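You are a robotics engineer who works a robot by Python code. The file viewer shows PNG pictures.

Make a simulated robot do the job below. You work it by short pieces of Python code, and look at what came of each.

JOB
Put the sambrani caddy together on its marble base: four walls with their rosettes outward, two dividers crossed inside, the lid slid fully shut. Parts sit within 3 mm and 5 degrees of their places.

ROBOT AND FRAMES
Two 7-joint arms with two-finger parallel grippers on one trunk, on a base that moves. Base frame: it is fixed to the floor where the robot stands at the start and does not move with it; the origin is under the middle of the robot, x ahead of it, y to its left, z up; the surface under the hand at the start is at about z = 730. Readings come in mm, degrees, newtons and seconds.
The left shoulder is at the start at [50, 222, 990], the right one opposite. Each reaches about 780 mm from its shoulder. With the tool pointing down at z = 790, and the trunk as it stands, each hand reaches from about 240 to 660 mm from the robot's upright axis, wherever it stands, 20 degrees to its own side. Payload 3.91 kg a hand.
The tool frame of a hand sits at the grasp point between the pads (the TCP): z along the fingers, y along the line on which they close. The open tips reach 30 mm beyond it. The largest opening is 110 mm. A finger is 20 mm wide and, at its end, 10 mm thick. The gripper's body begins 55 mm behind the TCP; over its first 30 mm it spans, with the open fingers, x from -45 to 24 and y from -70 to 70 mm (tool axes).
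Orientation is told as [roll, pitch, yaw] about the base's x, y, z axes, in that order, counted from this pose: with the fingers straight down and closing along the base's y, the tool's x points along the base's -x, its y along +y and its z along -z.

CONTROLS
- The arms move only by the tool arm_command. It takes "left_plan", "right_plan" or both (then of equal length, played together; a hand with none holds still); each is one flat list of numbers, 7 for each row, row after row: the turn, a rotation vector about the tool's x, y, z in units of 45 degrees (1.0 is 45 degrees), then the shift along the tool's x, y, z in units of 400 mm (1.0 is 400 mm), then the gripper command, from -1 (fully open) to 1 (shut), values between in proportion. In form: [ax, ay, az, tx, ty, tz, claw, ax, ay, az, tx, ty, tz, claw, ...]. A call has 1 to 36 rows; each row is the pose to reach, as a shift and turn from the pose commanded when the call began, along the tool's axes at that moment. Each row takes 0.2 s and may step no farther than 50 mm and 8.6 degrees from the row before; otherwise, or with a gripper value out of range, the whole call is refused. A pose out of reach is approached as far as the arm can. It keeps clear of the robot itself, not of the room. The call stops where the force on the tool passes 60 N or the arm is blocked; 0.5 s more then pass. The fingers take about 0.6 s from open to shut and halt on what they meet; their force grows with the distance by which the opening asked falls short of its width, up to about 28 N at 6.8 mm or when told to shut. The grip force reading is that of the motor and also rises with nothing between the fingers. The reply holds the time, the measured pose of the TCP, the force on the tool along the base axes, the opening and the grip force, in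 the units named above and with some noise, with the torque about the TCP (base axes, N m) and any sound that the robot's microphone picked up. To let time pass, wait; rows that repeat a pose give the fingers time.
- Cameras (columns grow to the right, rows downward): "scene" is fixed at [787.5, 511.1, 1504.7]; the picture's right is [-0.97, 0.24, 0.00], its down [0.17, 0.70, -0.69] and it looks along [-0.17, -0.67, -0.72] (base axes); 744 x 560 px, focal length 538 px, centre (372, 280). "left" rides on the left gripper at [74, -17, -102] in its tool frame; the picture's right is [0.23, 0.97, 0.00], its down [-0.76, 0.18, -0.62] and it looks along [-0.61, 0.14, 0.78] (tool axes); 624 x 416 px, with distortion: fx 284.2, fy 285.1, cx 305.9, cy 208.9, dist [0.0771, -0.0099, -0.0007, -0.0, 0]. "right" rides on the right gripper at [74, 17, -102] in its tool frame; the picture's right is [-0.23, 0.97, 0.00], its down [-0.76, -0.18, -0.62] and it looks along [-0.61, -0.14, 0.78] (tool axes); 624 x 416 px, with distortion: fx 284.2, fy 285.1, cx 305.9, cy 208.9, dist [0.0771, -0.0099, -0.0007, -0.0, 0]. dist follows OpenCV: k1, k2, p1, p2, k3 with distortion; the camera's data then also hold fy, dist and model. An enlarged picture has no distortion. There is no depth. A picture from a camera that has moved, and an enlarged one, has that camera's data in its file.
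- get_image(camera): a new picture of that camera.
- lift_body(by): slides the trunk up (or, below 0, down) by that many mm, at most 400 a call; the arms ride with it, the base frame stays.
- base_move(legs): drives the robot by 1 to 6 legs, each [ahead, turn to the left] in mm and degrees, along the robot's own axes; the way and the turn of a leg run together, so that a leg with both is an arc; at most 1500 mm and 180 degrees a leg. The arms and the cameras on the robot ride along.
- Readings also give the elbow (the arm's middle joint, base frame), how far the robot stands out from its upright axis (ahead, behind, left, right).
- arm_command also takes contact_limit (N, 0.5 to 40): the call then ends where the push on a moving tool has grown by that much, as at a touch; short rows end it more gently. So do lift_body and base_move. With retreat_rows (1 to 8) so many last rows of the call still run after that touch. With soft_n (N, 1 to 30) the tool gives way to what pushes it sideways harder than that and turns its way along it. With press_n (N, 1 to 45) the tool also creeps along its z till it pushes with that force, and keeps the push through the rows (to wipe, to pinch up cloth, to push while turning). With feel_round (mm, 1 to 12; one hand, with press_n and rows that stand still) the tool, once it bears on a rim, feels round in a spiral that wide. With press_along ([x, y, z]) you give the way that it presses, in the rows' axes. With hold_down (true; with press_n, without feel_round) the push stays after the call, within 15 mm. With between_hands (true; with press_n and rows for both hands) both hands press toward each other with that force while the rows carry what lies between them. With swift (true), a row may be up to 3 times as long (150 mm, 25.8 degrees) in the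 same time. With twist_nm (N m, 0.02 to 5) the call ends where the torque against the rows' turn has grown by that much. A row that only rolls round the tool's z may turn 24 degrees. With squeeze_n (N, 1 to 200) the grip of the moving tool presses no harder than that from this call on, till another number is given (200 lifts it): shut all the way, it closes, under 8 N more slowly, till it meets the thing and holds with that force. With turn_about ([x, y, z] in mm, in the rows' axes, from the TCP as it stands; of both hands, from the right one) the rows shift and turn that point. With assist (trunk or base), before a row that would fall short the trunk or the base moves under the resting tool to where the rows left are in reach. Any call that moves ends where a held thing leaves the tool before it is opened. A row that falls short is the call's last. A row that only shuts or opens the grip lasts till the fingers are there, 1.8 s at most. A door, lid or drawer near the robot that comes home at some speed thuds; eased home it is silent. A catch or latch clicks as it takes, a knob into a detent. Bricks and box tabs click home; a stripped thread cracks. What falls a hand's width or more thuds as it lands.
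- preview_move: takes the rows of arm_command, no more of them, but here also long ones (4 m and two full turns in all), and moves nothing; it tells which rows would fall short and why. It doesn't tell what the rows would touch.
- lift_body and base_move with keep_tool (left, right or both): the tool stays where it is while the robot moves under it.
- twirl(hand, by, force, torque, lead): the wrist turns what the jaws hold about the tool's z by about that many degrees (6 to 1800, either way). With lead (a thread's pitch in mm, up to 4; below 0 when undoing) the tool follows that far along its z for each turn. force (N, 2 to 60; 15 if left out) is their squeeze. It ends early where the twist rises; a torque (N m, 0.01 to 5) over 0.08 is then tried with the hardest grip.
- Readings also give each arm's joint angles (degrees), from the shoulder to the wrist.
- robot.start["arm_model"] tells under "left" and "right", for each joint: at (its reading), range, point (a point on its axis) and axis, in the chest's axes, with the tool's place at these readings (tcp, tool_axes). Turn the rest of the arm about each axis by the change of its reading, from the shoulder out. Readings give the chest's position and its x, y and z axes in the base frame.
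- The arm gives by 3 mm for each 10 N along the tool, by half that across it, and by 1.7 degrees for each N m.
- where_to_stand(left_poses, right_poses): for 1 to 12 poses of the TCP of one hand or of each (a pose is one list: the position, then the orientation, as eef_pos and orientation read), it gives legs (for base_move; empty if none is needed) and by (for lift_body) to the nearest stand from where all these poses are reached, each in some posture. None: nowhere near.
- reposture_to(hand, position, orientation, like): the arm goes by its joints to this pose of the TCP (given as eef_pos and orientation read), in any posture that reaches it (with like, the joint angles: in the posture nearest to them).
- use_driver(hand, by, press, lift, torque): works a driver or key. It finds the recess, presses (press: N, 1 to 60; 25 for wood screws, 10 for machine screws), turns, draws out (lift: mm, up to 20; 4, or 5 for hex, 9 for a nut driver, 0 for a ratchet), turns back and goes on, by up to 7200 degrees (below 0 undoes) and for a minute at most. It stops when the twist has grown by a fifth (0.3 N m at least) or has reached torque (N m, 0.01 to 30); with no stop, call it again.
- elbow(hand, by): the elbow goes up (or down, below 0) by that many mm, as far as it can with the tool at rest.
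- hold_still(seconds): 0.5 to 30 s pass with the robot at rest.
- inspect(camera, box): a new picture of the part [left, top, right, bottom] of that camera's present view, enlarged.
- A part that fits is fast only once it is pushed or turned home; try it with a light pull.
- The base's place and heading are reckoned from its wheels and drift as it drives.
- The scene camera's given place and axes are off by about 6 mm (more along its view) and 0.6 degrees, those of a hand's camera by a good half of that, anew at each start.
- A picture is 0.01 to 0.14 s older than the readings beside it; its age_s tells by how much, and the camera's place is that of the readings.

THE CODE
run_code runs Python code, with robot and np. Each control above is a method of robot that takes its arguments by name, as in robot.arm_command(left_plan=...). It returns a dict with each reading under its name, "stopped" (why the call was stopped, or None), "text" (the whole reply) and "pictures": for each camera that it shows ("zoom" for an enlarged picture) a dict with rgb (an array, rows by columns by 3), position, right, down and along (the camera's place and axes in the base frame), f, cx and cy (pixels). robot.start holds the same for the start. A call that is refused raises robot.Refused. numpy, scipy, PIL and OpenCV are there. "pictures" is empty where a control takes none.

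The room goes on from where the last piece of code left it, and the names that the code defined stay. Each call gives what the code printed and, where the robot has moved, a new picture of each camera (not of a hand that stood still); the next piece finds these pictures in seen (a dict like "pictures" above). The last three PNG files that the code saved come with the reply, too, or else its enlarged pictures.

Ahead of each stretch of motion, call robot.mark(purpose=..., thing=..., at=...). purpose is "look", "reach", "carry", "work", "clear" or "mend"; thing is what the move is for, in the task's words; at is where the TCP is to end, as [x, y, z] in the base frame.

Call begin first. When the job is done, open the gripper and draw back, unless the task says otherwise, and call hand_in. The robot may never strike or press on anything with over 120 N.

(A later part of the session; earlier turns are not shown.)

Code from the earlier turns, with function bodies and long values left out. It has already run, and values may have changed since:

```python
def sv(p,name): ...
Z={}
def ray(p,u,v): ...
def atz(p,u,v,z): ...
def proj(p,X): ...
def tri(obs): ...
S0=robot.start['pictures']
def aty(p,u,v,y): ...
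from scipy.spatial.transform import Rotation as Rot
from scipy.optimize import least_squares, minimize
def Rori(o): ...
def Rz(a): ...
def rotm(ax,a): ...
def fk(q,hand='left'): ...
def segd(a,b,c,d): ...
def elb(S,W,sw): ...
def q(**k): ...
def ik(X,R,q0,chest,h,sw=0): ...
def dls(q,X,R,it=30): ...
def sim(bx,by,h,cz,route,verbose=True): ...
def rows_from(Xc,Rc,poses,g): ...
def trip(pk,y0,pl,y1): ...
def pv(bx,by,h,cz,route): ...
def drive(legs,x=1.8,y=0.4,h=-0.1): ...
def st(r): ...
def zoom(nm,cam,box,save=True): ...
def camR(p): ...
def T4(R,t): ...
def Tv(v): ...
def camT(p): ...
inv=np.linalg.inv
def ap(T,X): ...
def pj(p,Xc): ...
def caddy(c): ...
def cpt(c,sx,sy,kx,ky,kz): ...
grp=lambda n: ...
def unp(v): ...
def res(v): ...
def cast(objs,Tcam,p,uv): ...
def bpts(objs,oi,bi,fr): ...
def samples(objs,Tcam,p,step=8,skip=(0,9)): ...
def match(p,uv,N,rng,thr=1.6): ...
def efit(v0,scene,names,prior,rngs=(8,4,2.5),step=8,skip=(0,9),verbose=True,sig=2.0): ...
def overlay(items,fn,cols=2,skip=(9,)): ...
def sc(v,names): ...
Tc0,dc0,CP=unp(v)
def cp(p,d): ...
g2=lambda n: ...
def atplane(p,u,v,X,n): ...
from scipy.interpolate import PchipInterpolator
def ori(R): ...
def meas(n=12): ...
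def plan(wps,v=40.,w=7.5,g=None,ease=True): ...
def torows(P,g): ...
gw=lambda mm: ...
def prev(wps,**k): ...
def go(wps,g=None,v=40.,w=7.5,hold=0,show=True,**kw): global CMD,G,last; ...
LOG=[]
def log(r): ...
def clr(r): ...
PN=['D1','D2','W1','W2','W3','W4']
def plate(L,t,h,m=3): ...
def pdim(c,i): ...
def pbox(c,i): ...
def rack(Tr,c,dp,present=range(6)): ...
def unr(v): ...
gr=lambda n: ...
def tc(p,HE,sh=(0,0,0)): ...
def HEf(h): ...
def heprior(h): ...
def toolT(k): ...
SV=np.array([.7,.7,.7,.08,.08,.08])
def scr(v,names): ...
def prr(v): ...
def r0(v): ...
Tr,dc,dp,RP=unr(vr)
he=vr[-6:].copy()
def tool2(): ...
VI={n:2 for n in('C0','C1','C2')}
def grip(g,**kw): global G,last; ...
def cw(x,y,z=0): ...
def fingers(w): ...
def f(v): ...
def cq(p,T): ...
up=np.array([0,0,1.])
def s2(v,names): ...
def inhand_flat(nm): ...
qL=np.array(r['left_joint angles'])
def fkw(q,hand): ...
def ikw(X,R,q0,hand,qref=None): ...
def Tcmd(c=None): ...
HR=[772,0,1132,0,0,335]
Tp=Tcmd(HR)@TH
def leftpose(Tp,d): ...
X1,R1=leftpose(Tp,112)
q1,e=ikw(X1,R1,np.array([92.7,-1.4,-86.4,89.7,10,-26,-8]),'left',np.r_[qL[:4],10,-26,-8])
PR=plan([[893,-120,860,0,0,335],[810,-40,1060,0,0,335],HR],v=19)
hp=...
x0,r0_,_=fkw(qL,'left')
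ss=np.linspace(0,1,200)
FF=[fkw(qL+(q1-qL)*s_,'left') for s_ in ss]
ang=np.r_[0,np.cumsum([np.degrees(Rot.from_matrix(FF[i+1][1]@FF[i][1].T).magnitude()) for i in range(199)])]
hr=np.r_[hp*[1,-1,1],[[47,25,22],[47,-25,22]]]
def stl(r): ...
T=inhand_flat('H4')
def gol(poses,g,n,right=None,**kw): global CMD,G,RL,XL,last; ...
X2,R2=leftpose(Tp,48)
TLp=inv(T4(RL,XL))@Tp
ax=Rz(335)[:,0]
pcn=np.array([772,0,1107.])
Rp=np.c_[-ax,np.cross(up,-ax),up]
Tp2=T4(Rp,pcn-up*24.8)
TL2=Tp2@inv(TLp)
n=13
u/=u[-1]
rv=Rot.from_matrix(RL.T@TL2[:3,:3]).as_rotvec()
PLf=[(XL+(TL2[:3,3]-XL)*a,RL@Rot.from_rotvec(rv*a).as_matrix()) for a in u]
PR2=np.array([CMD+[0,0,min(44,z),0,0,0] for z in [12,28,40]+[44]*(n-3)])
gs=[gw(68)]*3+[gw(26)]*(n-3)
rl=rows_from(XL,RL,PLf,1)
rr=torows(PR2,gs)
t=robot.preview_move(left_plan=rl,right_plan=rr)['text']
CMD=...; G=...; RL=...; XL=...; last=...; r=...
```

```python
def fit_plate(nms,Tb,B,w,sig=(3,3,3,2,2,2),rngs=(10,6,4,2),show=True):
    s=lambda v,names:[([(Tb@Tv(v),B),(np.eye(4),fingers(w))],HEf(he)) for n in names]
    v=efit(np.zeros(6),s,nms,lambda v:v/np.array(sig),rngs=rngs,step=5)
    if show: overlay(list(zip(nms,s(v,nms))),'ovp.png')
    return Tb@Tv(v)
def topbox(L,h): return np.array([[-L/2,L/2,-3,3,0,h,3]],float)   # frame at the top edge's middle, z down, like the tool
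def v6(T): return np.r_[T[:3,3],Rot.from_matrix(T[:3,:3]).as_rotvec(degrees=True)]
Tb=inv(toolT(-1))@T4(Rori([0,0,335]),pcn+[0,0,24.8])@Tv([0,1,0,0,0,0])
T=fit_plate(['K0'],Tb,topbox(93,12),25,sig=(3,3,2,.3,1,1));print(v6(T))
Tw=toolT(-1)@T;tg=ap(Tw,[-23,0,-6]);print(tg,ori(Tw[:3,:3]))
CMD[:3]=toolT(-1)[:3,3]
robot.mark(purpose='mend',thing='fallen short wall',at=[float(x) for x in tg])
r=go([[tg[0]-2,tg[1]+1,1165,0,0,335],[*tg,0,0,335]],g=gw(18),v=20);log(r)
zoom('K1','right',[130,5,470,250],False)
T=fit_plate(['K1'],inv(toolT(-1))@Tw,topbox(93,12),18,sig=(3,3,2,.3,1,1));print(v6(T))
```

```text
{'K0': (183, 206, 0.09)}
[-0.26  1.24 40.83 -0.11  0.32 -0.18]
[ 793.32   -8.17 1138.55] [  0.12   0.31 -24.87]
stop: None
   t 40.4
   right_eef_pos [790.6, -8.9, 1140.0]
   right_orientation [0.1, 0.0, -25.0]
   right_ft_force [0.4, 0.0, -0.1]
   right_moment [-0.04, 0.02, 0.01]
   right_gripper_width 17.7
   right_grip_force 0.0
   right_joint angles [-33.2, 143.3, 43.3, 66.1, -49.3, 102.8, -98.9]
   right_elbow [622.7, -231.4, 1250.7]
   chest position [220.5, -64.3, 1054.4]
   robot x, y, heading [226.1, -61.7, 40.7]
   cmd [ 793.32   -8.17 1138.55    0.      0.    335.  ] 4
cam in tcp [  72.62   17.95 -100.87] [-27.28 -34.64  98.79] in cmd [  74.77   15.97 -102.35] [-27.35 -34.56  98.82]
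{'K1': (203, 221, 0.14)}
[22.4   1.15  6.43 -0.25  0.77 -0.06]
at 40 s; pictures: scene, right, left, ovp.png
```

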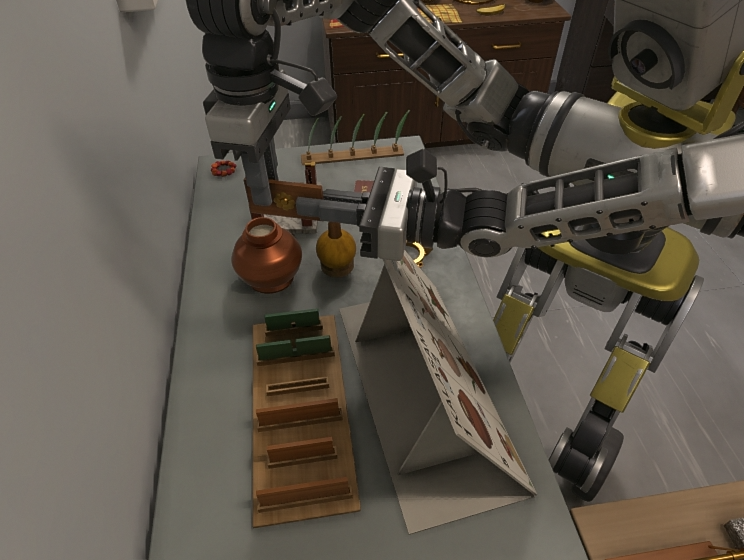

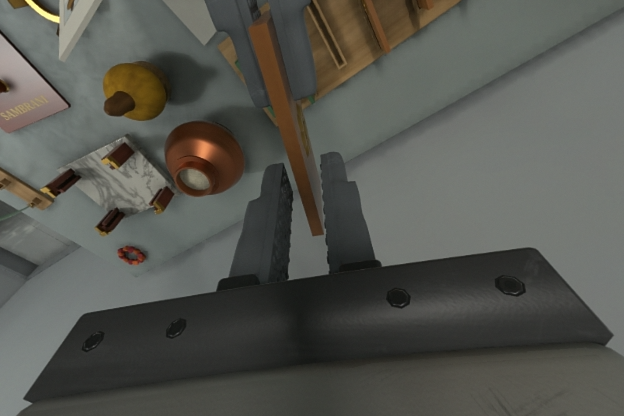

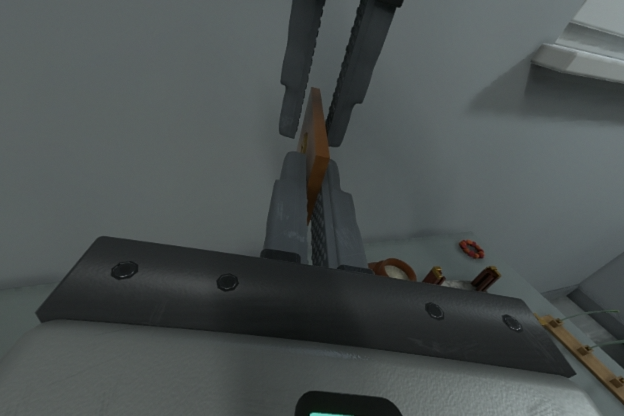

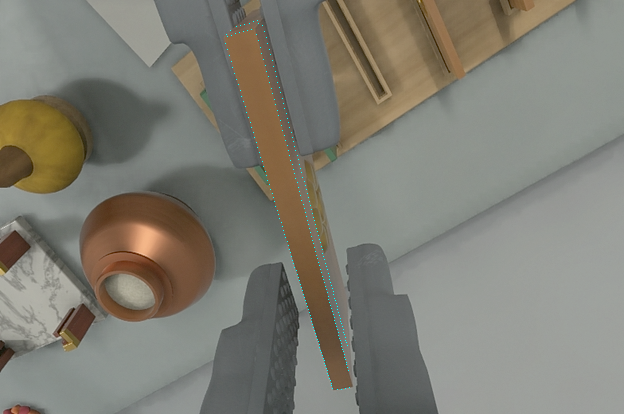

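```python
zoom('K2','right',[35,125,195,245],False);VI.update(K2=len(LOG)-1)
r=grip(1,squeeze_n=18);assert 4<r['right_gripper_width']<7
r=robot.arm_command(left_plan=[0,0,0,0,0,0,gw(26)]);stl(r);print(r['right_gripper_width'])
def fit_caddy(names,Tc,rngs=(14,8,5,3,2),sig=(6,6,1,1),extra=[],show=True):
    ks=sorted({VI[n] for n in names});B=caddy(CP)
    def s(v,nn):
        T=T4(Rz(v[3])@Tc[:3,:3],Tc[:3,3]+v[:3])
        return [([(T,B)]+[(toolT(VI[n])@Te,Be) for Te,Be in extra],toolT(VI[n])@Tv(v[4+6*ks.index(VI[n]):][:6])@HEf(he)) for n in nn]
    v=efit(np.zeros(4+6*len(ks)),s,names,lambda v:np.r_[v[:4]/sig,v[4:]/np.tile(SV,len(ks))],rngs=rngs,step=5)
    if show: overlay(list(zip(names,s(v,names))),'ov.png')
    print(v);return s(v,names)[0][0][0][0]
Tc1=Tc0.copy();Tc1[2,3]=744.3
Tc1=fit_caddy(['I0','K2'],Tc1);print(v6(Tc1))
```

```text
stop: None
   t 41.5
   right_eef_pos [790.8, -8.5, 1140.0]
   right_orientation [0.1, 0.1, -25.2]
   right_ft_force [0.2, 0.3, -0.2]
   right_moment [0.01, -0.03, -0.03]
   right_gripper_width 5.1
   right_grip_force 17.5
   right_joint angles [-33.2, 143.4, 43.3, 66.1, -49.2, 102.7, -98.9]
   right_elbow [622.7, -231.4, 1250.7]
   chest position [220.5, -64.3, 1054.4]
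   robot x, y, heading [226.1, -61.7, 40.7]
   left_eef_pos [727.7, 21.8, 1107.5]
   left_orientation [-166.0, 89.9, -11.0]
   left_ft_force [0.2, 0.0, 0.3]
   left_gripper_width 26.3
   left_grip_force 0.0
   left_joint angles [130.5, -10.3, -121.9, 88.9, -25.2, -30.4, -14.6]
   left_elbow [333.7, 233.2, 1234.3]
5.1
{'I0': (497, 514, 0.17), 'K2': (510, 523, 0.19)}
[ 0.48  4.88  1.78  0.36  0.52  0.07  0.62 -0.07  0.06  0.01 -0.55 -0.13  0.25 -0.02 -0.04 -0.01]
[ 757.29 -455.03  746.08    0.      0.    -13.2 ]
at 42 s; pictures: scene, right, left, ov.png
```

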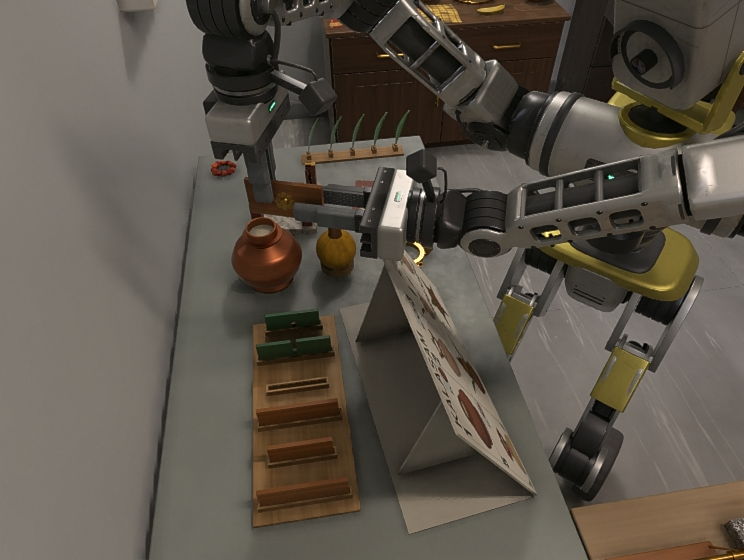

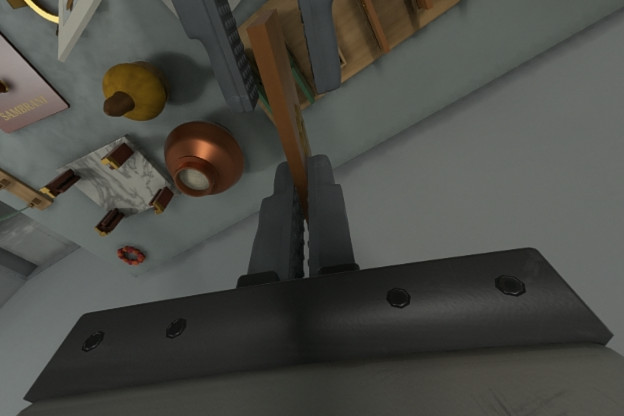

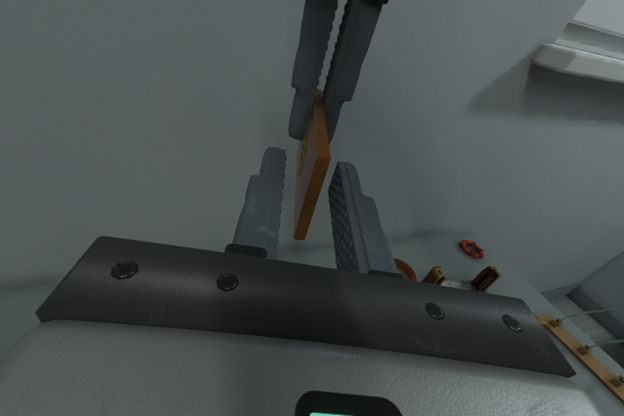

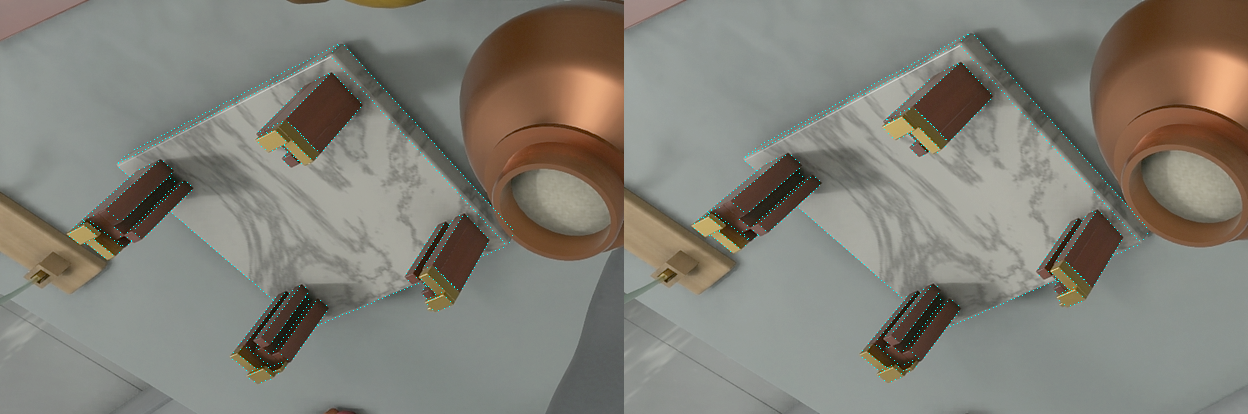

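```python
def cw(x,y,z=0): return ap(Tc1,[x,y,z])
cy=lambda: v6(Tc1)[5]
p=cw(-22.4,-65.75);print(p)
PR=plan([[795,-150,1080,0,0,300],[760,-380,960,0,0,218],[p[0],p[1],872,0,0,180+cy()]]);PR=np.r_[[CMD]*3,PR];n=len(PR);print(n)
Wl=np.array([XL,XL-ax*40,XL-ax*80,[590,160,1150],[545,270,1170]]);sl=np.r_[0,np.cumsum(np.linalg.norm(np.diff(Wl,axis=0),axis=1))];m=13
u=np.cumsum(np.minimum(1,np.minimum(np.arange(1,m+1),np.arange(m,0,-1))*0.5));u=np.r_[u/u[-1],np.ones(n-m)]
PLf=[(PchipInterpolator(sl,Wl)(a*sl[-1]),Rz(20*max(0,(a-.25)/.75))@RL) for a in u]
rl=rows_from(XL,RL,PLf,gw(26));rr=torows(PR,1)
t=robot.preview_move(left_plan=rl,right_plan=rr)['text'];print(t)
if 'every row' in t:
    robot.mark(purpose='carry',thing='first short wall',at=[p[0],p[1],802])
    r=robot.arm_command(left_plan=rl,right_plan=rr);last=r;CMD=PR[-1].copy();XL,RL=PLf[-1];st(r);stl(r);log(r)
```

```text
[ 720.47 -513.92  746.08]
27
every row is in reach
stop: None
   t 47.9
   right_eef_pos [718.9, -515.1, 872.4]
   right_orientation [0.3, 0.1, 166.7]
   right_ft_force [-0.6, 0.2, 0.5]
   right_moment [0.03, 0.02, 0.0]
   right_gripper_width 5.1
   right_grip_force 17.2
   right_joint angles [44.4, 131.0, -84.1, 89.3, -58.0, 62.6, 5.7]
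   right_elbow [459.3, -459.7, 1187.2]
   chest position [220.5, -64.3, 1054.0]
   robot x, y, heading [226.2, -61.7, 40.7]
   left_eef_pos [545.1, 271.1, 1170.9]
   left_orientation [170.7, 89.9, -14.3]
   left_ft_force [0.0, -1.0, -1.3]
   left_gripper_width 26.3
   left_grip_force 0.1
   left_joint angles [147.7, 43.8, -130.8, 125.0, -8.8, -22.4, -43.8]
   left_elbow [90.2, 372.5, 1236.0]
cam in tcp [  76.17   15.55 -100.99] [-27.35 -34.6   98.77] in cmd [  74.7    16.66 -101.6 ] [-27.45 -34.31  98.99]
at 48 s; pictures: scene, right, left
```

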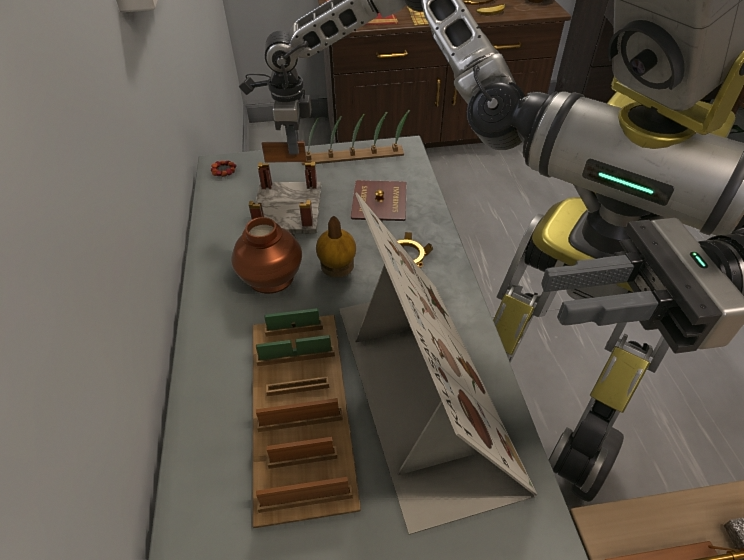

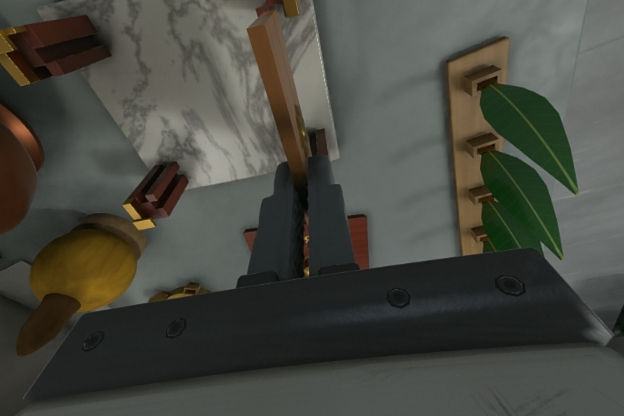

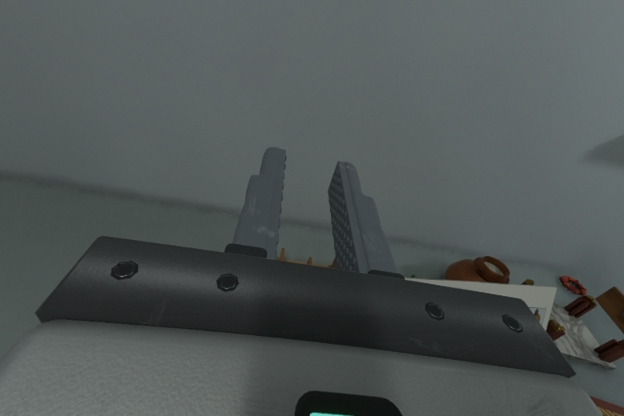

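```python
TSc=inv(Tc0)@camT(Z['p12'])@Tv(dc0[0])   # scene camera in the caddy's frame
PLACED=[];cnt=[0]
def boxaround(p,X,minw,W,H,pad=8):
    uv=proj(p,X);lo=np.maximum(uv.min(0)-pad,0);hi=np.minimum(uv.max(0)+pad,[W,H])
    if (hi-lo).min()<18:return None
    w=max(hi[0]-lo[0],(hi[1]-lo[1])*W/H,minw);h=w*H/W;c=(lo+hi)/2;c=np.clip(c,[w/2,h/2],[W-w/2,H-h/2])
    return [c[0]-w/2,c[1]-h/2,c[0]+w/2,c[1]+h/2]
def corners(b): return np.array([[x,y,z] for x in b[0:2] for y in b[2:4] for z in b[4:6]],float)
def align(Tb,B,rngs=(12,7,4,2.5),psig=(1,.5,1,.5,.7,.3),scene=True,extra=[],occ=None):
    global Tc1,TSc,TIC
    cnt[0]+=1;pre='a%d_'%cnt[0];Tt=toolT(-1);w=last['right_gripper_width'];HE=HEf(he);names=[]
    ph=cq(S0['right'],Tt@HE);ps=cq(S0['scene'],Tc1@TSc)
    for sx in(-1,1):
        for sy in(-1,1):
            X=ap(Tc1,corners([sx*40,sx*64,sy*55,sy*77,0,60]));c=ap(inv(Tt@HE),X)
            if c[:,2].min()<25:continue
            b=boxaround(ph,X,104,624,416)
            if b is not None and b[1]<270: n=pre+'p%d%d'%(sx,sy);zoom(n,'right',b,False);names.append(n)
    for k,b in enumerate([[190,0,400,140]]+extra): n=pre+'w%d'%k;zoom(n,'right',b,False);names.append(n)
    for n in names:VI[n]=len(LOG)-1
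    if scene:
        X=np.r_[ap(Tc1,corners([-64,64,-77,77,0,60])),ap(Tt@Tb,np.concatenate([corners(b) for b in B]))]
        n=pre+'s';zoom(n,'scene',boxaround(ps,X,100,744,560,2),False);names.append(n)
    T0=inv(Tc1)@Tt;BC=caddy(CP);F=fingers(w) if occ is None else occ;pot=(np.eye(4),np.array([[-15,45,165,230,0,108,9]],float))
    def s(v,nn):
        T=T0@Tv(v[:6]);o=[(np.eye(4),BC),(T@Tb@Tv(v[6:12]),B),(T,F),pot]+PLACED
        return [(o,TSc@Tv(v[12:18]) if n[-1]=='s' else T@HE) for n in nn]
    sg=np.r_[3,3,3,.2,.2,.5,psig,1,1,1,.03,.03,.03]
    v=efit(np.zeros(18),s,names,lambda v:v/sg,rngs=rngs,step=7,skip=(0,9,5))
    overlay(list(zip(names,s(v,names))),'ov.png',cols=3)
    TIC=T0@Tv(v[:6]);Tb=Tb@Tv(v[6:12]);align.names=names;align.s=s;align.v=v
    print('dv',v);print('tool in caddy',TIC[:3,3],ori(TIC[:3,:3]),'\npart in tool',v6(Tb),'\ncaddy in world',v6(Tt@inv(TIC)))
    return Tb
def report(Tb,L,h):
    T=TIC@Tb;print('part: bottom ends',ap(T,[L/2,0,h]),ap(T,[-L/2,0,h]),'mid',ap(T,[0,0,h]),'top',T[:3,3],'ori',ori(T[:3,:3]))
Tb=align(Tv([22.4,0.3,6.4,0,.3,0]),topbox(93,49.6));report(Tb,93,49.6)
```

```text
{'a1_p-1-1': (169, 169, 0.11), 'a1_p-11': (411, 423, 0.52), 'a1_p1-1': (289, 293, 0.2), 'a1_p11': (480, 480, 0.65), 'a1_w0': (240, 240, 0.11), 'a1_s': (713, 719, 0.25)}
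dv [ 0.24 -1.76  0.62  0.09 -0.11 -0.12 -0.24 -0.08  0.51  0.2  -0.42  0.    0.08 -0.09 -0.17 -0.   -0.    0.  ]
tool in caddy [-22.27 -64.69 125.16] [  0.19   0.02 179.98] 
part in tool [22.16  0.22  6.91  0.2  -0.12  0.  ] 
caddy in world [ 756.96 -457.    746.65   -0.1    -0.09  -13.32]
part: bottom ends [ 46.31 -64.95  68.57] [-46.69 -64.91  68.73] mid [ -0.19 -64.93  68.65] top [ -0.1  -64.94 118.25] ori [ -0.01  -0.1  179.98]
at 48 s; pictures: none, as the robot has not moved
```

View /workdir/runs/start0/ov.png

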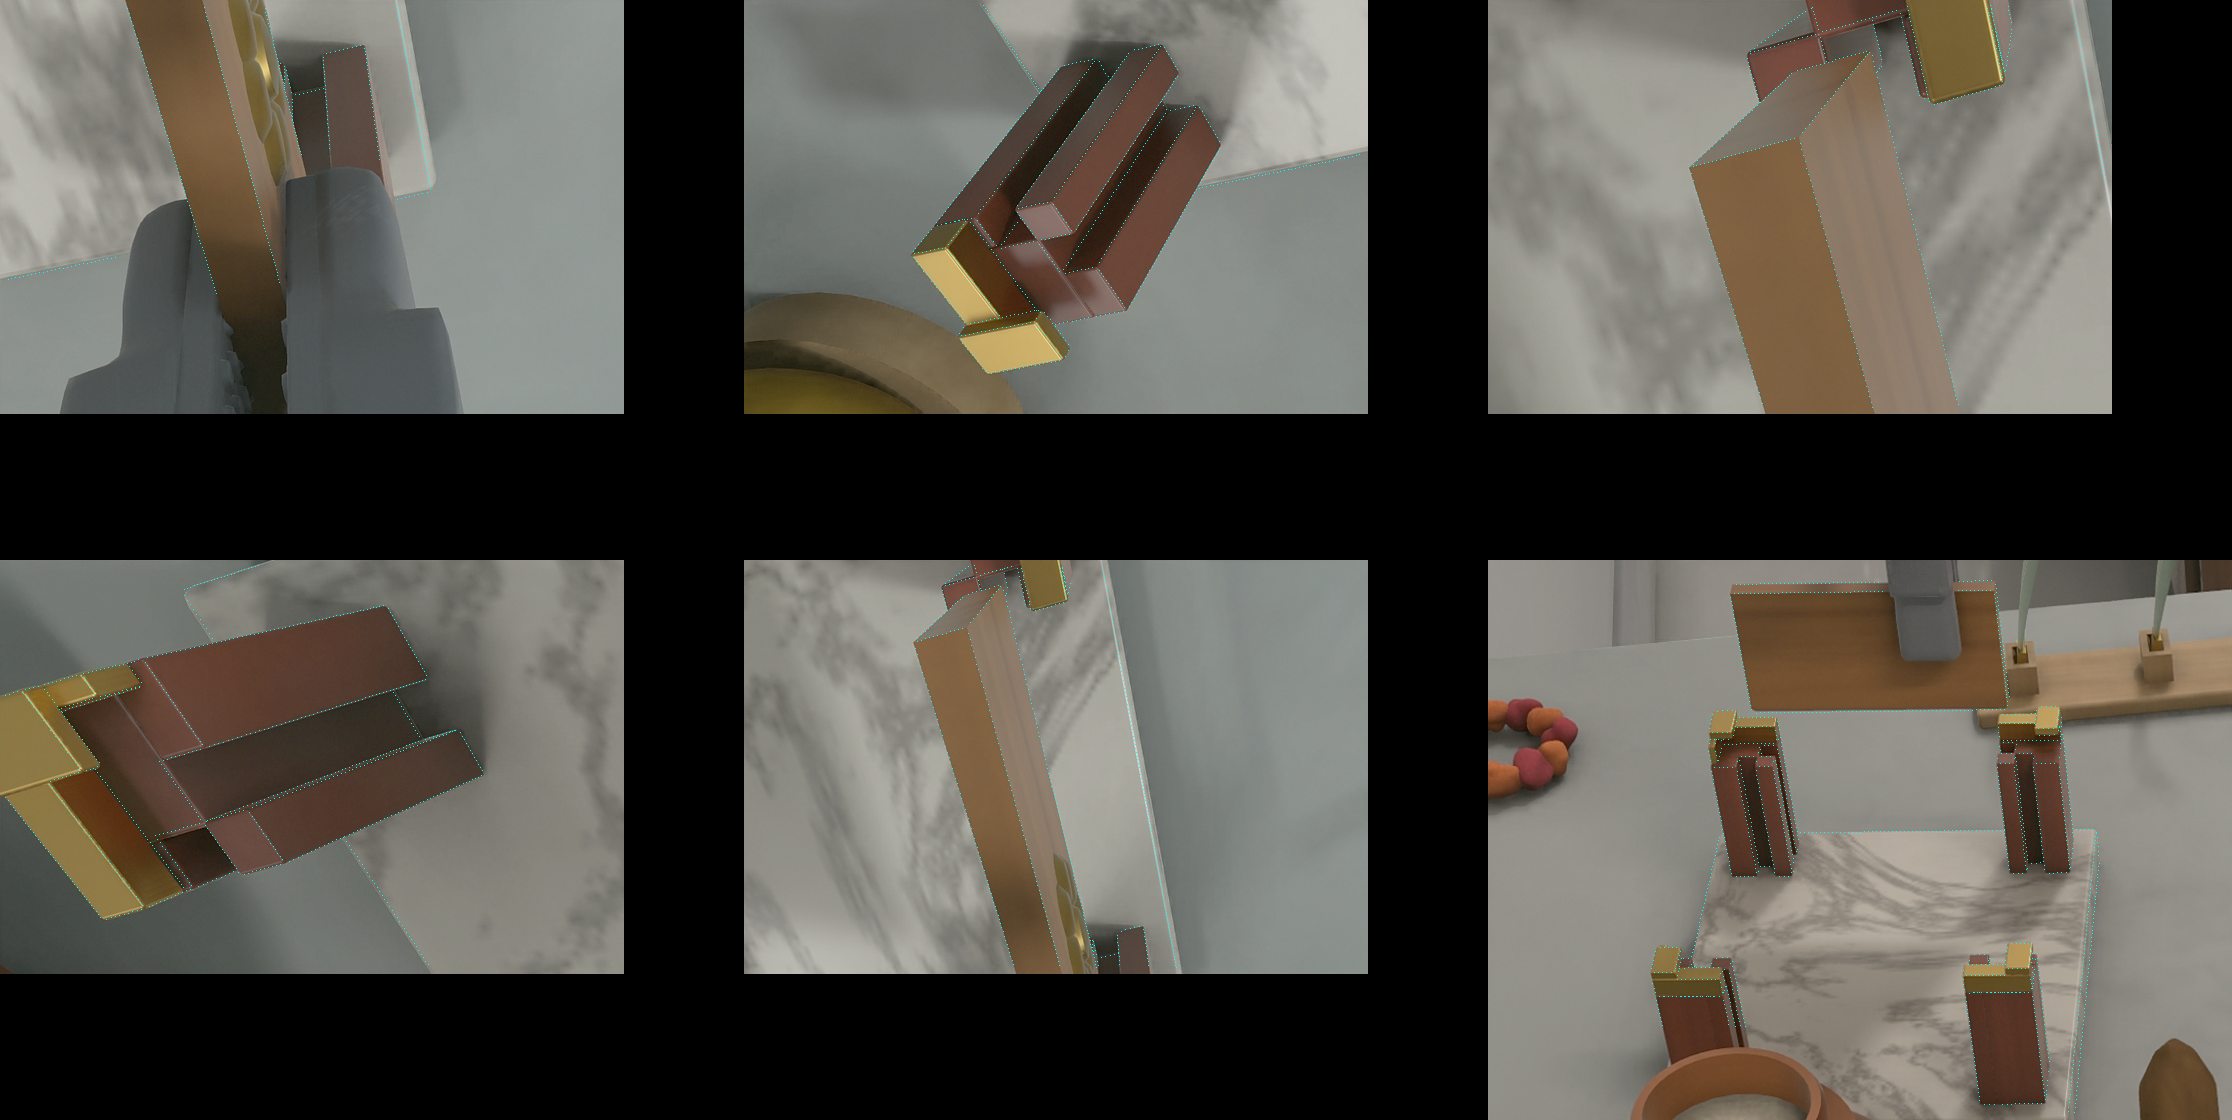

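```python
def refine_dims(sets):
    """sets: (names, TIC, Tb, B, placed, width)"""
    global CP
    kk=['a','b','g','pi','ox','oy','H','ry','hr','lx','ly','tl','sx','sy'];c0=np.array([CP[k] for k in kk]);HE=HEf(he);pot=(np.eye(4),np.array([[-15,45,165,230,0,108,9]],float))
    def s(v,nn):
        c=dict(CP);c.update(zip(kk,c0+v[:14]));BC=caddy(c);out={}
        for i,(names,T0,Tb,B,pl,w) in enumerate(sets):
            u=v[20+12*i:][:12];T=T0@Tv(u[:6]);o=[(np.eye(4),BC),(T@Tb@Tv(u[6:]),B),(T,fingers(w)),pot]+pl
            for n in names: out[n]=(o,TSc@Tv(v[14:20]) if n[-1]=='s' else T@HE)
        return [out[n] for n in nn]
    sg=np.r_[np.ones(14),3,3,5,.1,.1,.1,np.tile([1,1,1,.2,.2,.5,1,.5,1,.5,.5,.3],len(sets))]
    v=efit(np.zeros(len(sg)),s,sum([x[0] for x in sets],[]),lambda v:v/sg,rngs=(5,3,2),step=7,skip=(0,9,5))
    CP=dict(CP);CP.update(zip(kk,c0+v[:14]));print({k:round(float(x),2) for k,x in CP.items()},v[14:]);return v
SETS=[(align.names,TIC.copy(),Tb.copy(),topbox(93,49.6),[],5.1)]
v=refine_dims(SETS);TSc=TSc@Tv(v[14:20]);TIC=TIC@Tv(v[20:26]);Tb=Tb@Tv(v[26:32]);report(Tb,93,49.6)
Tcw=toolT(-1)@inv(TIC);Tc1=T4(Rz(v6(Tcw)[5]),Tcw[:3,3])
def target(Tb,x,y,zb,yaw,h,tilt=False):
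    """command that puts the part's bottom middle at (x,y,zb) of the caddy with that yaw"""
    T=TIC@Tb;o=ori(T[:3,:3]);dy=(yaw-o[2]+180)%360-180
    Rn=Rori([0,0,yaw]) if tilt else Rz(dy)@T[:3,:3]
    Tn=T4(Rn,np.array([x,y,zb])-Rn@[0,0,h])@inv(Tb)
    C=Tcmd()@inv(TIC)@Tn;o=ori(C[:3,:3]);o[2]+=360*round((CMD[5]-o[2])/360)
    c=np.r_[C[:3,3],o];print('step',c-CMD);return c
tg=target(Tb,0,-CP['b'],52,180,49.6)
r=go([tg],v=15,hold=1);log(r)
Tb=align(Tb,topbox(93,49.6));report(Tb,93,49.6)
```

```text
{'a1_p-1-1': (169, 170, 0.1), 'a1_p-11': (403, 421, 0.41), 'a1_p1-1': (285, 293, 0.29), 'a1_p11': (460, 479, 0.29), 'a1_w0': (236, 240, 0.12), 'a1_s': (705, 714, 0.24)}
{'a': 50.84, 'b': 65.8, 'g': 6.78, 'pi': 6.43, 'ox': 9.54, 'oy': 7.44, 'H': 49.46, 'ry': 1.22, 'hr': 7.36, 'lx': 8.17, 'ly': 13.42, 'tl': 2.97, 'sx': 2.42, 'sy': 2.27, 'mx': 71.95, 'my': 83.25, 'mt': 14.24} [ 0.43 -0.49 -2.27 -0.04 -0.   -0.    0.07 -0.04 -0.37 -0.08  0.03 -0.01 -0.01 -0.02  0.13 -0.01  0.   -0.  ]
part: bottom ends [ 46.4  -64.97  68.85] [-46.6  -64.95  68.96] mid [ -0.1  -64.96  68.91] top [ -0.04 -64.89 118.51] ori [  0.09  -0.07 179.99]
step [ -0.1   -0.76 -16.91  -0.     0.     0.01]
stop: None
   t 48.8
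   right_eef_pos [720.3, -514.3, 856.0]
   right_orientation [0.3, 0.1, 166.8]
   right_ft_force [0.3, -0.9, -0.1]
   right_moment [0.02, 0.02, 0.01]
   right_gripper_width 5.1
   right_grip_force 17.0
   right_joint angles [44.7, 129.5, -86.3, 89.0, -58.4, 60.4, 5.7]
   right_elbow [467.5, -465.1, 1179.3]
   chest position [220.5, -64.4, 1054.0]
   robot x, y, heading [226.1, -61.7, 40.7]
   cmd [ 720.38 -514.68  855.09   -0.      0.    166.81] 4
cam in tcp [  75.01   16.97 -100.28] [-27.51 -34.52  98.67] in cmd [  74.67   16.11 -101.41] [-27.63 -34.21  98.81]
{'a2_p-1-1': (111, 111, 0.12), 'a2_p-11': (408, 427, 0.49), 'a2_p1-1': (310, 320, 0.22), 'a2_p11': (370, 382, 0.24), 'a2_w0': (229, 234, 0.14), 'a2_s': (763, 768, 0.23)}
dv [ 0.32  0.71 -0.64  0.02 -0.03  0.03  0.05  0.08 -0.5   0.04  0.05  0.03 -0.01 -0.06  0.11 -0.    0.   -0.  ]
tool in caddy [-21.52 -65.12 109.42] [   0.3     0.06 -179.88] 
part in tool [22.2   0.28  6.54  0.23 -0.07  0.03] 
caddy in world [ 756.74 -456.11  745.7    -0.03   -0.03  -13.3 ]
part: bottom ends [ 47.18 -65.38  53.3 ] [-45.82 -65.52  53.31] mid [  0.68 -65.45  53.31] top [  0.69 -65.39 102.9 ] ori [   0.07   -0.01 -179.91]
at 49 s; pictures: scene, right, left
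```

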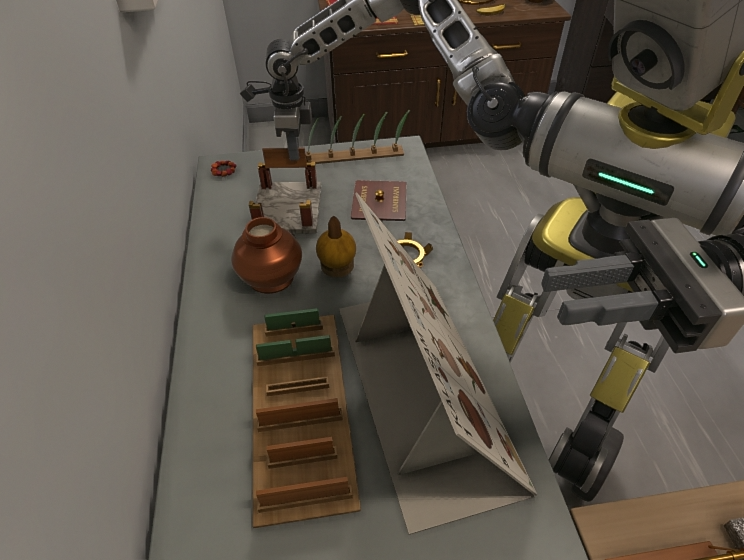

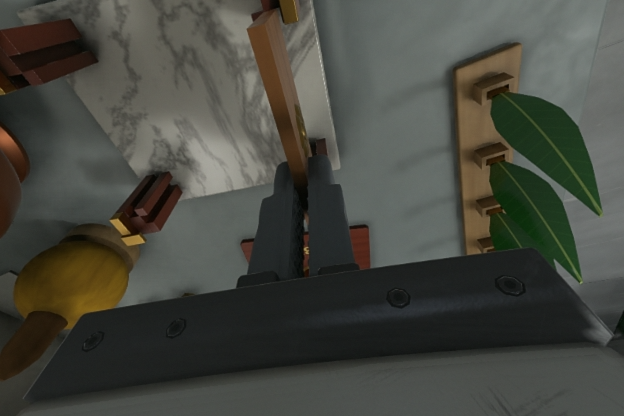

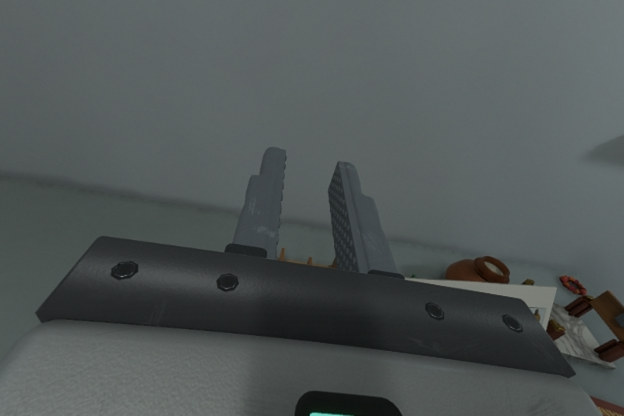

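```python
t1=target(Tb,0,-CP['b'],51.3,180,49.6);t2=target(Tb,0,-CP['b'],42,180,49.6)
r=go([t1,t2],v=2.5,contact_limit=4);log(r)
Tb=align(Tb,topbox(93,49.6));report(Tb,93,49.6)
```

```text
step [-0.73 -0.13 -2.01  0.   -0.   -0.09]
step [ -0.73  -0.08 -11.31   0.    -0.    -0.09]
stop: None
   t 50.4
   right_eef_pos [718.0, -516.7, 844.5]
   right_orientation [0.3, 0.1, 166.9]
   right_ft_force [0.4, 0.2, -0.7]
   right_moment [-0.03, 0.03, 0.01]
   right_gripper_width 5.1
   right_grip_force 17.5
   right_joint angles [45.0, 128.6, -87.9, 89.1, -58.6, 58.6, 5.8]
   right_elbow [471.7, -462.4, 1175.5]
   chest position [220.5, -64.3, 1054.0]
   robot x, y, heading [226.1, -61.7, 40.7]
   cmd [ 719.64 -514.77  843.78    0.     -0.    166.72] 6
cam in tcp [  76.33   14.94 -100.99] [-27.36 -34.54  98.71] in cmd [  75.04   16.44 -101.92] [-27.52 -34.16  98.67]
{'a3_p-1-1': (84, 84, 0.11), 'a3_p-11': (421, 441, 0.47), 'a3_p1-1': (290, 324, 0.17), 'a3_p11': (298, 300, 0.3), 'a3_w0': (232, 234, 0.14), 'a3_s': (746, 756, 0.21)}
dv [ 0.25 -0.59 -0.14  0.14 -0.06  0.09 -0.02 -0.02  0.2  -0.02 -0.07  0.01  0.07  0.05 -0.18 -0.    0.   -0.  ]
tool in caddy [-22.53 -65.57  97.72] [   0.15    0.09 -179.87] 
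part in tool [22.18  0.26  6.74  0.21 -0.14  0.04] 
caddy in world [ 756.43 -457.55  746.07   -0.15   -0.04  -13.24]
part: bottom ends [ 46.11 -65.67  41.37] [-46.89 -65.81  41.46] mid [ -0.39 -65.74  41.41] top [ -0.34 -65.79  91.01] ori [  -0.06   -0.05 -179.91]
at 50 s; pictures: scene, right, left
```

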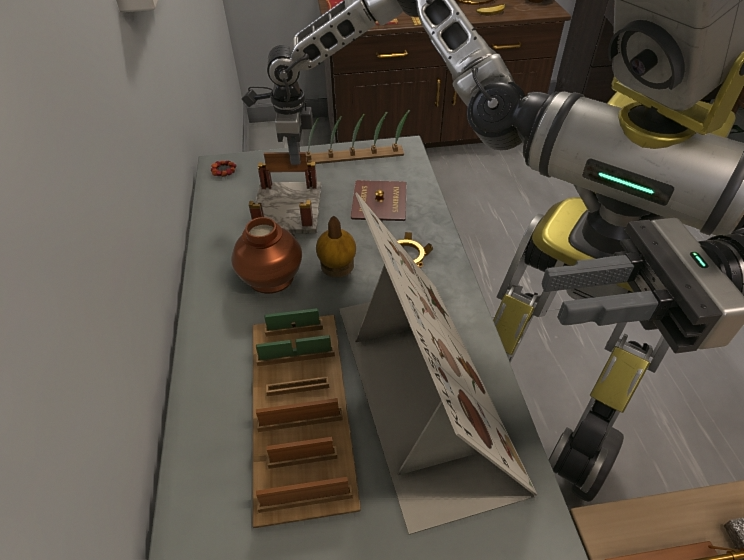

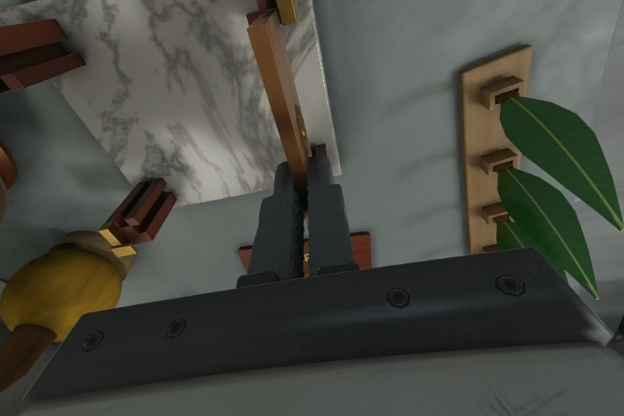

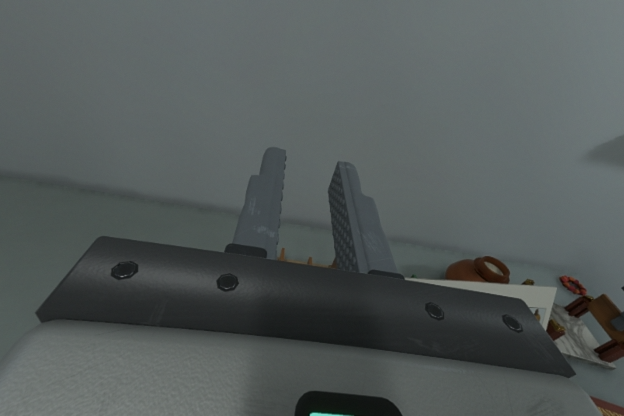

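```python
t2=target(Tb,0,-CP['b'],-1.2,180,49.6)
r=go([t2],v=5,contact_limit=5);log(r)
Tb=align(Tb,topbox(93,49.6));report(Tb,93,49.6)
```

```text
step [  0.33   0.01 -42.61   0.    -0.    -0.09]
stop: None
   t 52.8
   right_eef_pos [718.7, -516.2, 803.9]
   right_orientation [0.0, 0.0, 166.6]
   right_ft_force [-0.1, -0.8, -0.2]
   right_moment [-0.01, 0.01, 0.02]
   right_gripper_width 5.1
   right_grip_force 16.8
   right_joint angles [47.6, 124.1, -94.1, 87.5, -59.9, 53.6, 6.3]
   right_elbow [486.2, -470.2, 1155.6]
   chest position [220.6, -63.5, 1055.2]
   robot x, y, heading [226.1, -61.7, 40.7]
   cmd [ 719.98 -514.75  801.17    0.     -0.    166.63] 10
cam in tcp [  74.9    15.36 -100.1 ] [-27.48 -34.43  98.76] in cmd [  73.98   17.11 -102.83] [-27.47 -34.44  98.79]
{'a4_p-1-1': (18, 18, 0.14), 'a4_p-11': (350, 374, 0.45), 'a4_p1-1': (326, 386, 0.6), 'a4_p11': (109, 109, 0.35), 'a4_w0': (275, 295, 0.35), 'a4_s': (735, 744, 0.27)}
dv [ 1.11 -0.33 -0.21  0.2  -0.03  0.09 -0.02 -0.09  0.4  -0.03  0.18 -0.02 -0.02  0.04 -0.03 -0.    0.    0.01]
tool in caddy [-21.83 -65.53  56.75] [ -0.14   0.   179.84] 
part in tool [22.16  0.17  7.14  0.18  0.04  0.02] 
caddy in world [ 755.6  -457.04  745.92   -0.21   -0.01  -13.24]
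part: bottom ends [ 46.87 -65.61   0.04] [-46.13 -65.32  -0.03] mid [  0.37 -65.47   0.01] top [  0.33 -65.74  49.61] ori [ -0.32   0.04 179.82]
at 53 s; pictures: scene, right
```

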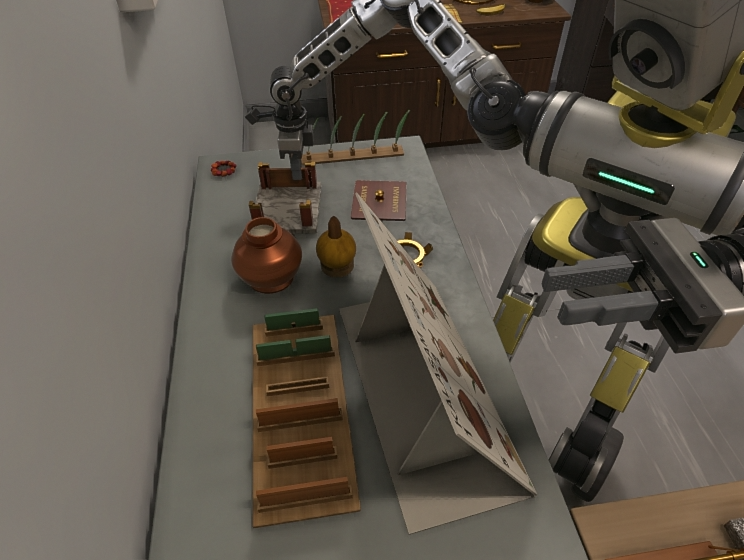

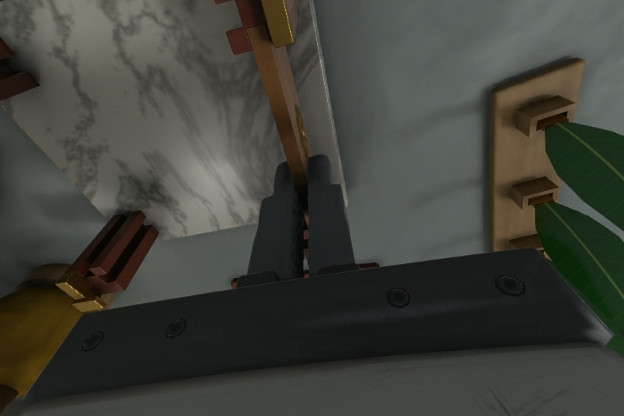

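```python
SETS.append((align.names,TIC.copy(),Tb.copy(),topbox(93,49.6),[],5.1))
E1,E2=np.array([658,-142,995.]),np.array([645.5,279,995.])
ch=np.array(r['chest position']);CA=np.array(r['chest axes']);qR=np.array(r['right_joint angles'])
PT={k:ap(T,[0,0,pdim(RP,i)[2]]) for i,(k,(T,B)) in enumerate(zip(PN,rack(Tr,RP,dp)))};print(PT)
rx=Rz(-5)[:,0]
def iksw(X,R,sw,q0):
    S=np.array([50,-222.2,0])@CA+ch;E=elb(S,X-190*R[:,2],sw)
    if E is None:return None,None
    def f(q):
        x,r,pts=fkw(q,'right');return np.r_[x-X,200*Rot.from_matrix(r@R.T).as_rotvec(),0.2*(pts[3]-E)]
    q=least_squares(f,q0).x;return q,fkw(q,'right')[2]
for k,off,tilt in [('W2',-22,0),('W3',-22,0),('W4',-22,0),('W4',-22,-8)]:
    for cz in (1080,1120,1160,1200):
        ch[2]=cz;o=[]
        for sw in (35,55,75,95):
            q,pts=iksw(PT[k]+rx*off+[0,0,6],Rori([0,tilt,355]),sw,np.array([80,30,-100,50,-80,70,-100.]))
            if q is None:o.append('--');continue
            o.append('sw%d: clr %d/%d J3 %d J4 %d'%(sw,segd(pts[1],pts[3],E1,E2),segd(pts[3],pts[5],E1,E2),q[2],q[3]))
        print(k,tilt,cz,o)
ch=np.array(r['chest position'])
```

```text
{'D1': array([ 788.92, -100.98,  785.92]), 'D2': array([794.35, -39.48, 785.92]), 'W1': array([799.82,  22.18, 788.42]), 'W2': array([805.2 ,  83.73, 788.42]), 'W3': array([810.51, 145.29, 788.42]), 'W4': array([815.94, 206.84, 788.42])}
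W2 0 1080 ['sw35: clr 155/105 J3 -152 J4 76', 'sw55: clr 123/102 J3 -132 J4 76', 'sw75: clr 87/84 J3 -108 J4 76', 'sw95: clr 54/51 J3 -82 J4 76']
W2 0 1120 ['sw35: clr 172/109 J3 -151 J4 72', 'sw55: clr 140/106 J3 -131 J4 72', 'sw75: clr 103/92 J3 -107 J4 72', 'sw95: clr 64/56 J3 -82 J4 72']
W2 0 1160 ['sw35: clr 186/111 J3 -150 J4 68', 'sw55: clr 155/108 J3 -130 J4 68', 'sw75: clr 117/96 J3 -106 J4 68', 'sw95: clr 75/65 J3 -82 J4 68']
W2 0 1200 ['sw35: clr 195/111 J3 -148 J4 62', 'sw55: clr 167/109 J3 -128 J4 62', 'sw75: clr 129/98 J3 -106 J4 62', 'sw95: clr 88/74 J3 -82 J4 62']
W3 0 1080 ['sw35: clr 135/97 J3 -148 J4 59', 'sw55: clr 106/92 J3 -128 J4 59', 'sw75: clr 70/73 J3 -107 J4 59', 'sw95: clr 30/36 J3 -84 J4 59']
W3 0 1120 ['sw35: clr 148/101 J3 -147 J4 55', 'sw55: clr 122/97 J3 -128 J4 55', 'sw75: clr 88/81 J3 -106 J4 55', 'sw95: clr 49/50 J3 -84 J4 55']
W3 0 1160 ['sw35: clr 157/102 J3 -147 J4 49', 'sw55: clr 133/98 J3 -127 J4 49', 'sw75: clr 102/86 J3 -106 J4 49', 'sw95: clr 67/62 J3 -85 J4 49']
W3 0 1200 ['sw35: clr 159/99 J3 -146 J4 41', 'sw55: clr 140/96 J3 -126 J4 41', 'sw75: clr 115/87 J3 -106 J4 41', 'sw95: clr 88/71 J3 -85 J4 41']
W4 0 1080 ['sw35: clr 88/64 J3 -145 J4 32', 'sw55: clr 72/58 J3 -126 J4 32', 'sw75: clr 53/45 J3 -106 J4 32', 'sw95: clr 32/27 J3 -85 J4 32']
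W4 0 1120 ['sw35: clr 92/61 J3 -145 J4 23', 'sw55: clr 82/57 J3 -126 J4 23', 'sw75: clr 70/50 J3 -106 J4 23', 'sw95: clr 58/40 J3 -86 J4 23']
W4 0 1160 ['--', '--', '--', '--']
W4 0 1200 ['--', '--', '--', '--']
W4 -8 1080 ['sw35: clr 110/69 J3 -145 J4 43', 'sw55: clr 86/65 J3 -126 J4 43', 'sw75: clr 58/51 J3 -106 J4 43', 'sw95: clr 27/26 J3 -86 J4 43']
W4 -8 1120 ['sw35: clr 118/71 J3 -146 J4 38', 'sw55: clr 98/67 J3 -126 J4 38', 'sw75: clr 74/57 J3 -106 J4 38', 'sw95: clr 49/39 J3 -86 J4 38']
W4 -8 1160 ['sw35: clr 120/67 J3 -146 J4 28', 'sw55: clr 107/64 J3 -127 J4 28', 'sw75: clr 91/57 J3 -107 J4 28', 'sw95: clr 75/47 J3 -87 J4 28']
W4 -8 1200 ['--', '--', '--', '--']
at 53 s; pictures: none, as the robot has not moved
```

```python
robot.mark(purpose='clear',thing='first short wall',at=[719,-516,874])
r=grip(gw(24));r=robot.lift_body(by=70);last=r;CMD[2]+=70;st(r);log(r)
PLACED.append((T4(np.eye(3),[0,-CP['b'],0]),plate(93,6,49.6,5)))
def swv(q):
    _,_,pts,_=fk(q,'right');S,E,W=pts[1],pts[3],pts[5];u=(W-S)/np.linalg.norm(W-S);a=np.array([0,0,1.])-u*u[2];a/=np.linalg.norm(a);e=E-S
    return np.degrees(np.arctan2(e@np.cross(u,a),e@a))
for i in range(1,len(LOG)):
    qa,qb=np.array(LOG[i-1][3]),np.array(LOG[i][3]);xa,Ra,_,_=fk(qa,'right');xb,Rb,_,_=fk(qb,'right');q=qa.copy();dy=LOG[i][0][5]-LOG[i-1][0][5]
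    if np.linalg.norm(xb-xa)<5:continue
    for s_ in np.linspace(0,1,15): q,e=dls(q,xa+(xb-xa)*s_,Rz(dy*s_)@Ra)
    print(qb,'sw %.0f'%swv(qb),'| dls',q.round(),'sw %.0f'%swv(q))
zoom('chk','scene',[240,150,330,215])
```

```text
stop: None
   t 53.7
   right_eef_pos [719.5, -515.1, 802.9]
   right_orientation [0.0, 0.0, 166.6]
   right_ft_force [-0.1, 0.4, 0.4]
   right_moment [0.0, 0.0, 0.04]
   right_gripper_width 24.2
   right_grip_force 0.1
   right_joint angles [47.6, 124.0, -94.2, 87.4, -59.8, 53.5, 6.2]
   right_elbow [486.1, -468.4, 1155.5]
   chest position [220.6, -63.5, 1055.1]
   robot x, y, heading [226.1, -61.7, 40.7]
stop: None
   t 55.1
   right_eef_pos [719.9, -515.1, 871.5]
   right_orientation [0.0, 0.1, 166.6]
   right_ft_force [-0.1, -0.8, 0.8]
   right_moment [-0.03, -0.01, 0.02]
   right_gripper_width 24.2
   right_grip_force 0.1
   right_joint angles [47.8, 124.1, -94.2, 87.5, -60.1, 53.6, 6.4]
   right_elbow [483.9, -467.5, 1223.6]
   chest position [221.7, -63.1, 1124.5]
   robot x, y, heading [226.2, -61.7, 40.7]
cam in tcp [  74.56   18.36 -101.07] [-27.48 -34.64  98.69] in cmd [  74.37   18.76 -101.53] [-27.38 -34.58  98.74]
[ -52.2  139.3   33.8   86.6  -57.7   65.8 -109.8] sw 51 | dls [ -50.  143.   27.   86.  -52.   63. -113.] sw 44
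[ -66.3  144.4   27.8   83.4  -57.6   48.6 -110.2] sw 40 | dls [ -63.  143.   26.   87.  -58.   47. -109.] sw 40
[-29.  127.1  14.6 100.6 -59.9  67.  -75.1] sw 53 | dls [-27. 133.   8. 100. -54.  62. -79.] sw 46
[ -67.   130.6   20.4   67.5  -48.7   53.  -119.9] sw 38 | dls [ -63.  142.   -0.   69.  -23.   45. -133.] sw 17
[ -64.6  130.2   19.8   68.5  -49.2   54.2 -119.8] sw 39 | dls [ -62.  142.   -0.   68.  -23.   47. -132.] sw 17
[-30.3 144.   40.4  72.3 -46.3  99.2 -95.4] sw 58 | dls [-30. 144.  40.  72. -46.  99. -96.] sw 58
[-31.4 146.7  45.2  62.9 -47.1 107.1 -97.4] sw 60 | dls [-35. 144.  54.  63. -53. 110. -95.] sw 69
[-33.2 143.3  43.3  66.1 -49.3 102.8 -98.9] sw 61 | dls [-37. 141.  52.  66. -55. 106. -96.] sw 68
[ 44.4 131.  -84.1  89.3 -58.   62.6   5.7] sw 49 | dls [ 63. 130. -86.  89. -72.  74.  11.] sw 66
[ 44.7 129.5 -86.3  89.  -58.4  60.4   5.7] sw 47 | dls [ 45. 130. -86.  89. -58.  60.   6.] sw 48
[ 45.  128.6 -87.9  89.1 -58.6  58.6   5.8] sw 47 | dls [ 45. 129. -88.  89. -59.  59.   6.] sw 47
[ 47.6 124.1 -94.1  87.5 -59.9  53.6   6.3] sw 45 | dls [ 46. 124. -94.  88. -59.  53.   6.] sw 44
at 55 s; pictures: scene, right, left, chk.png
```

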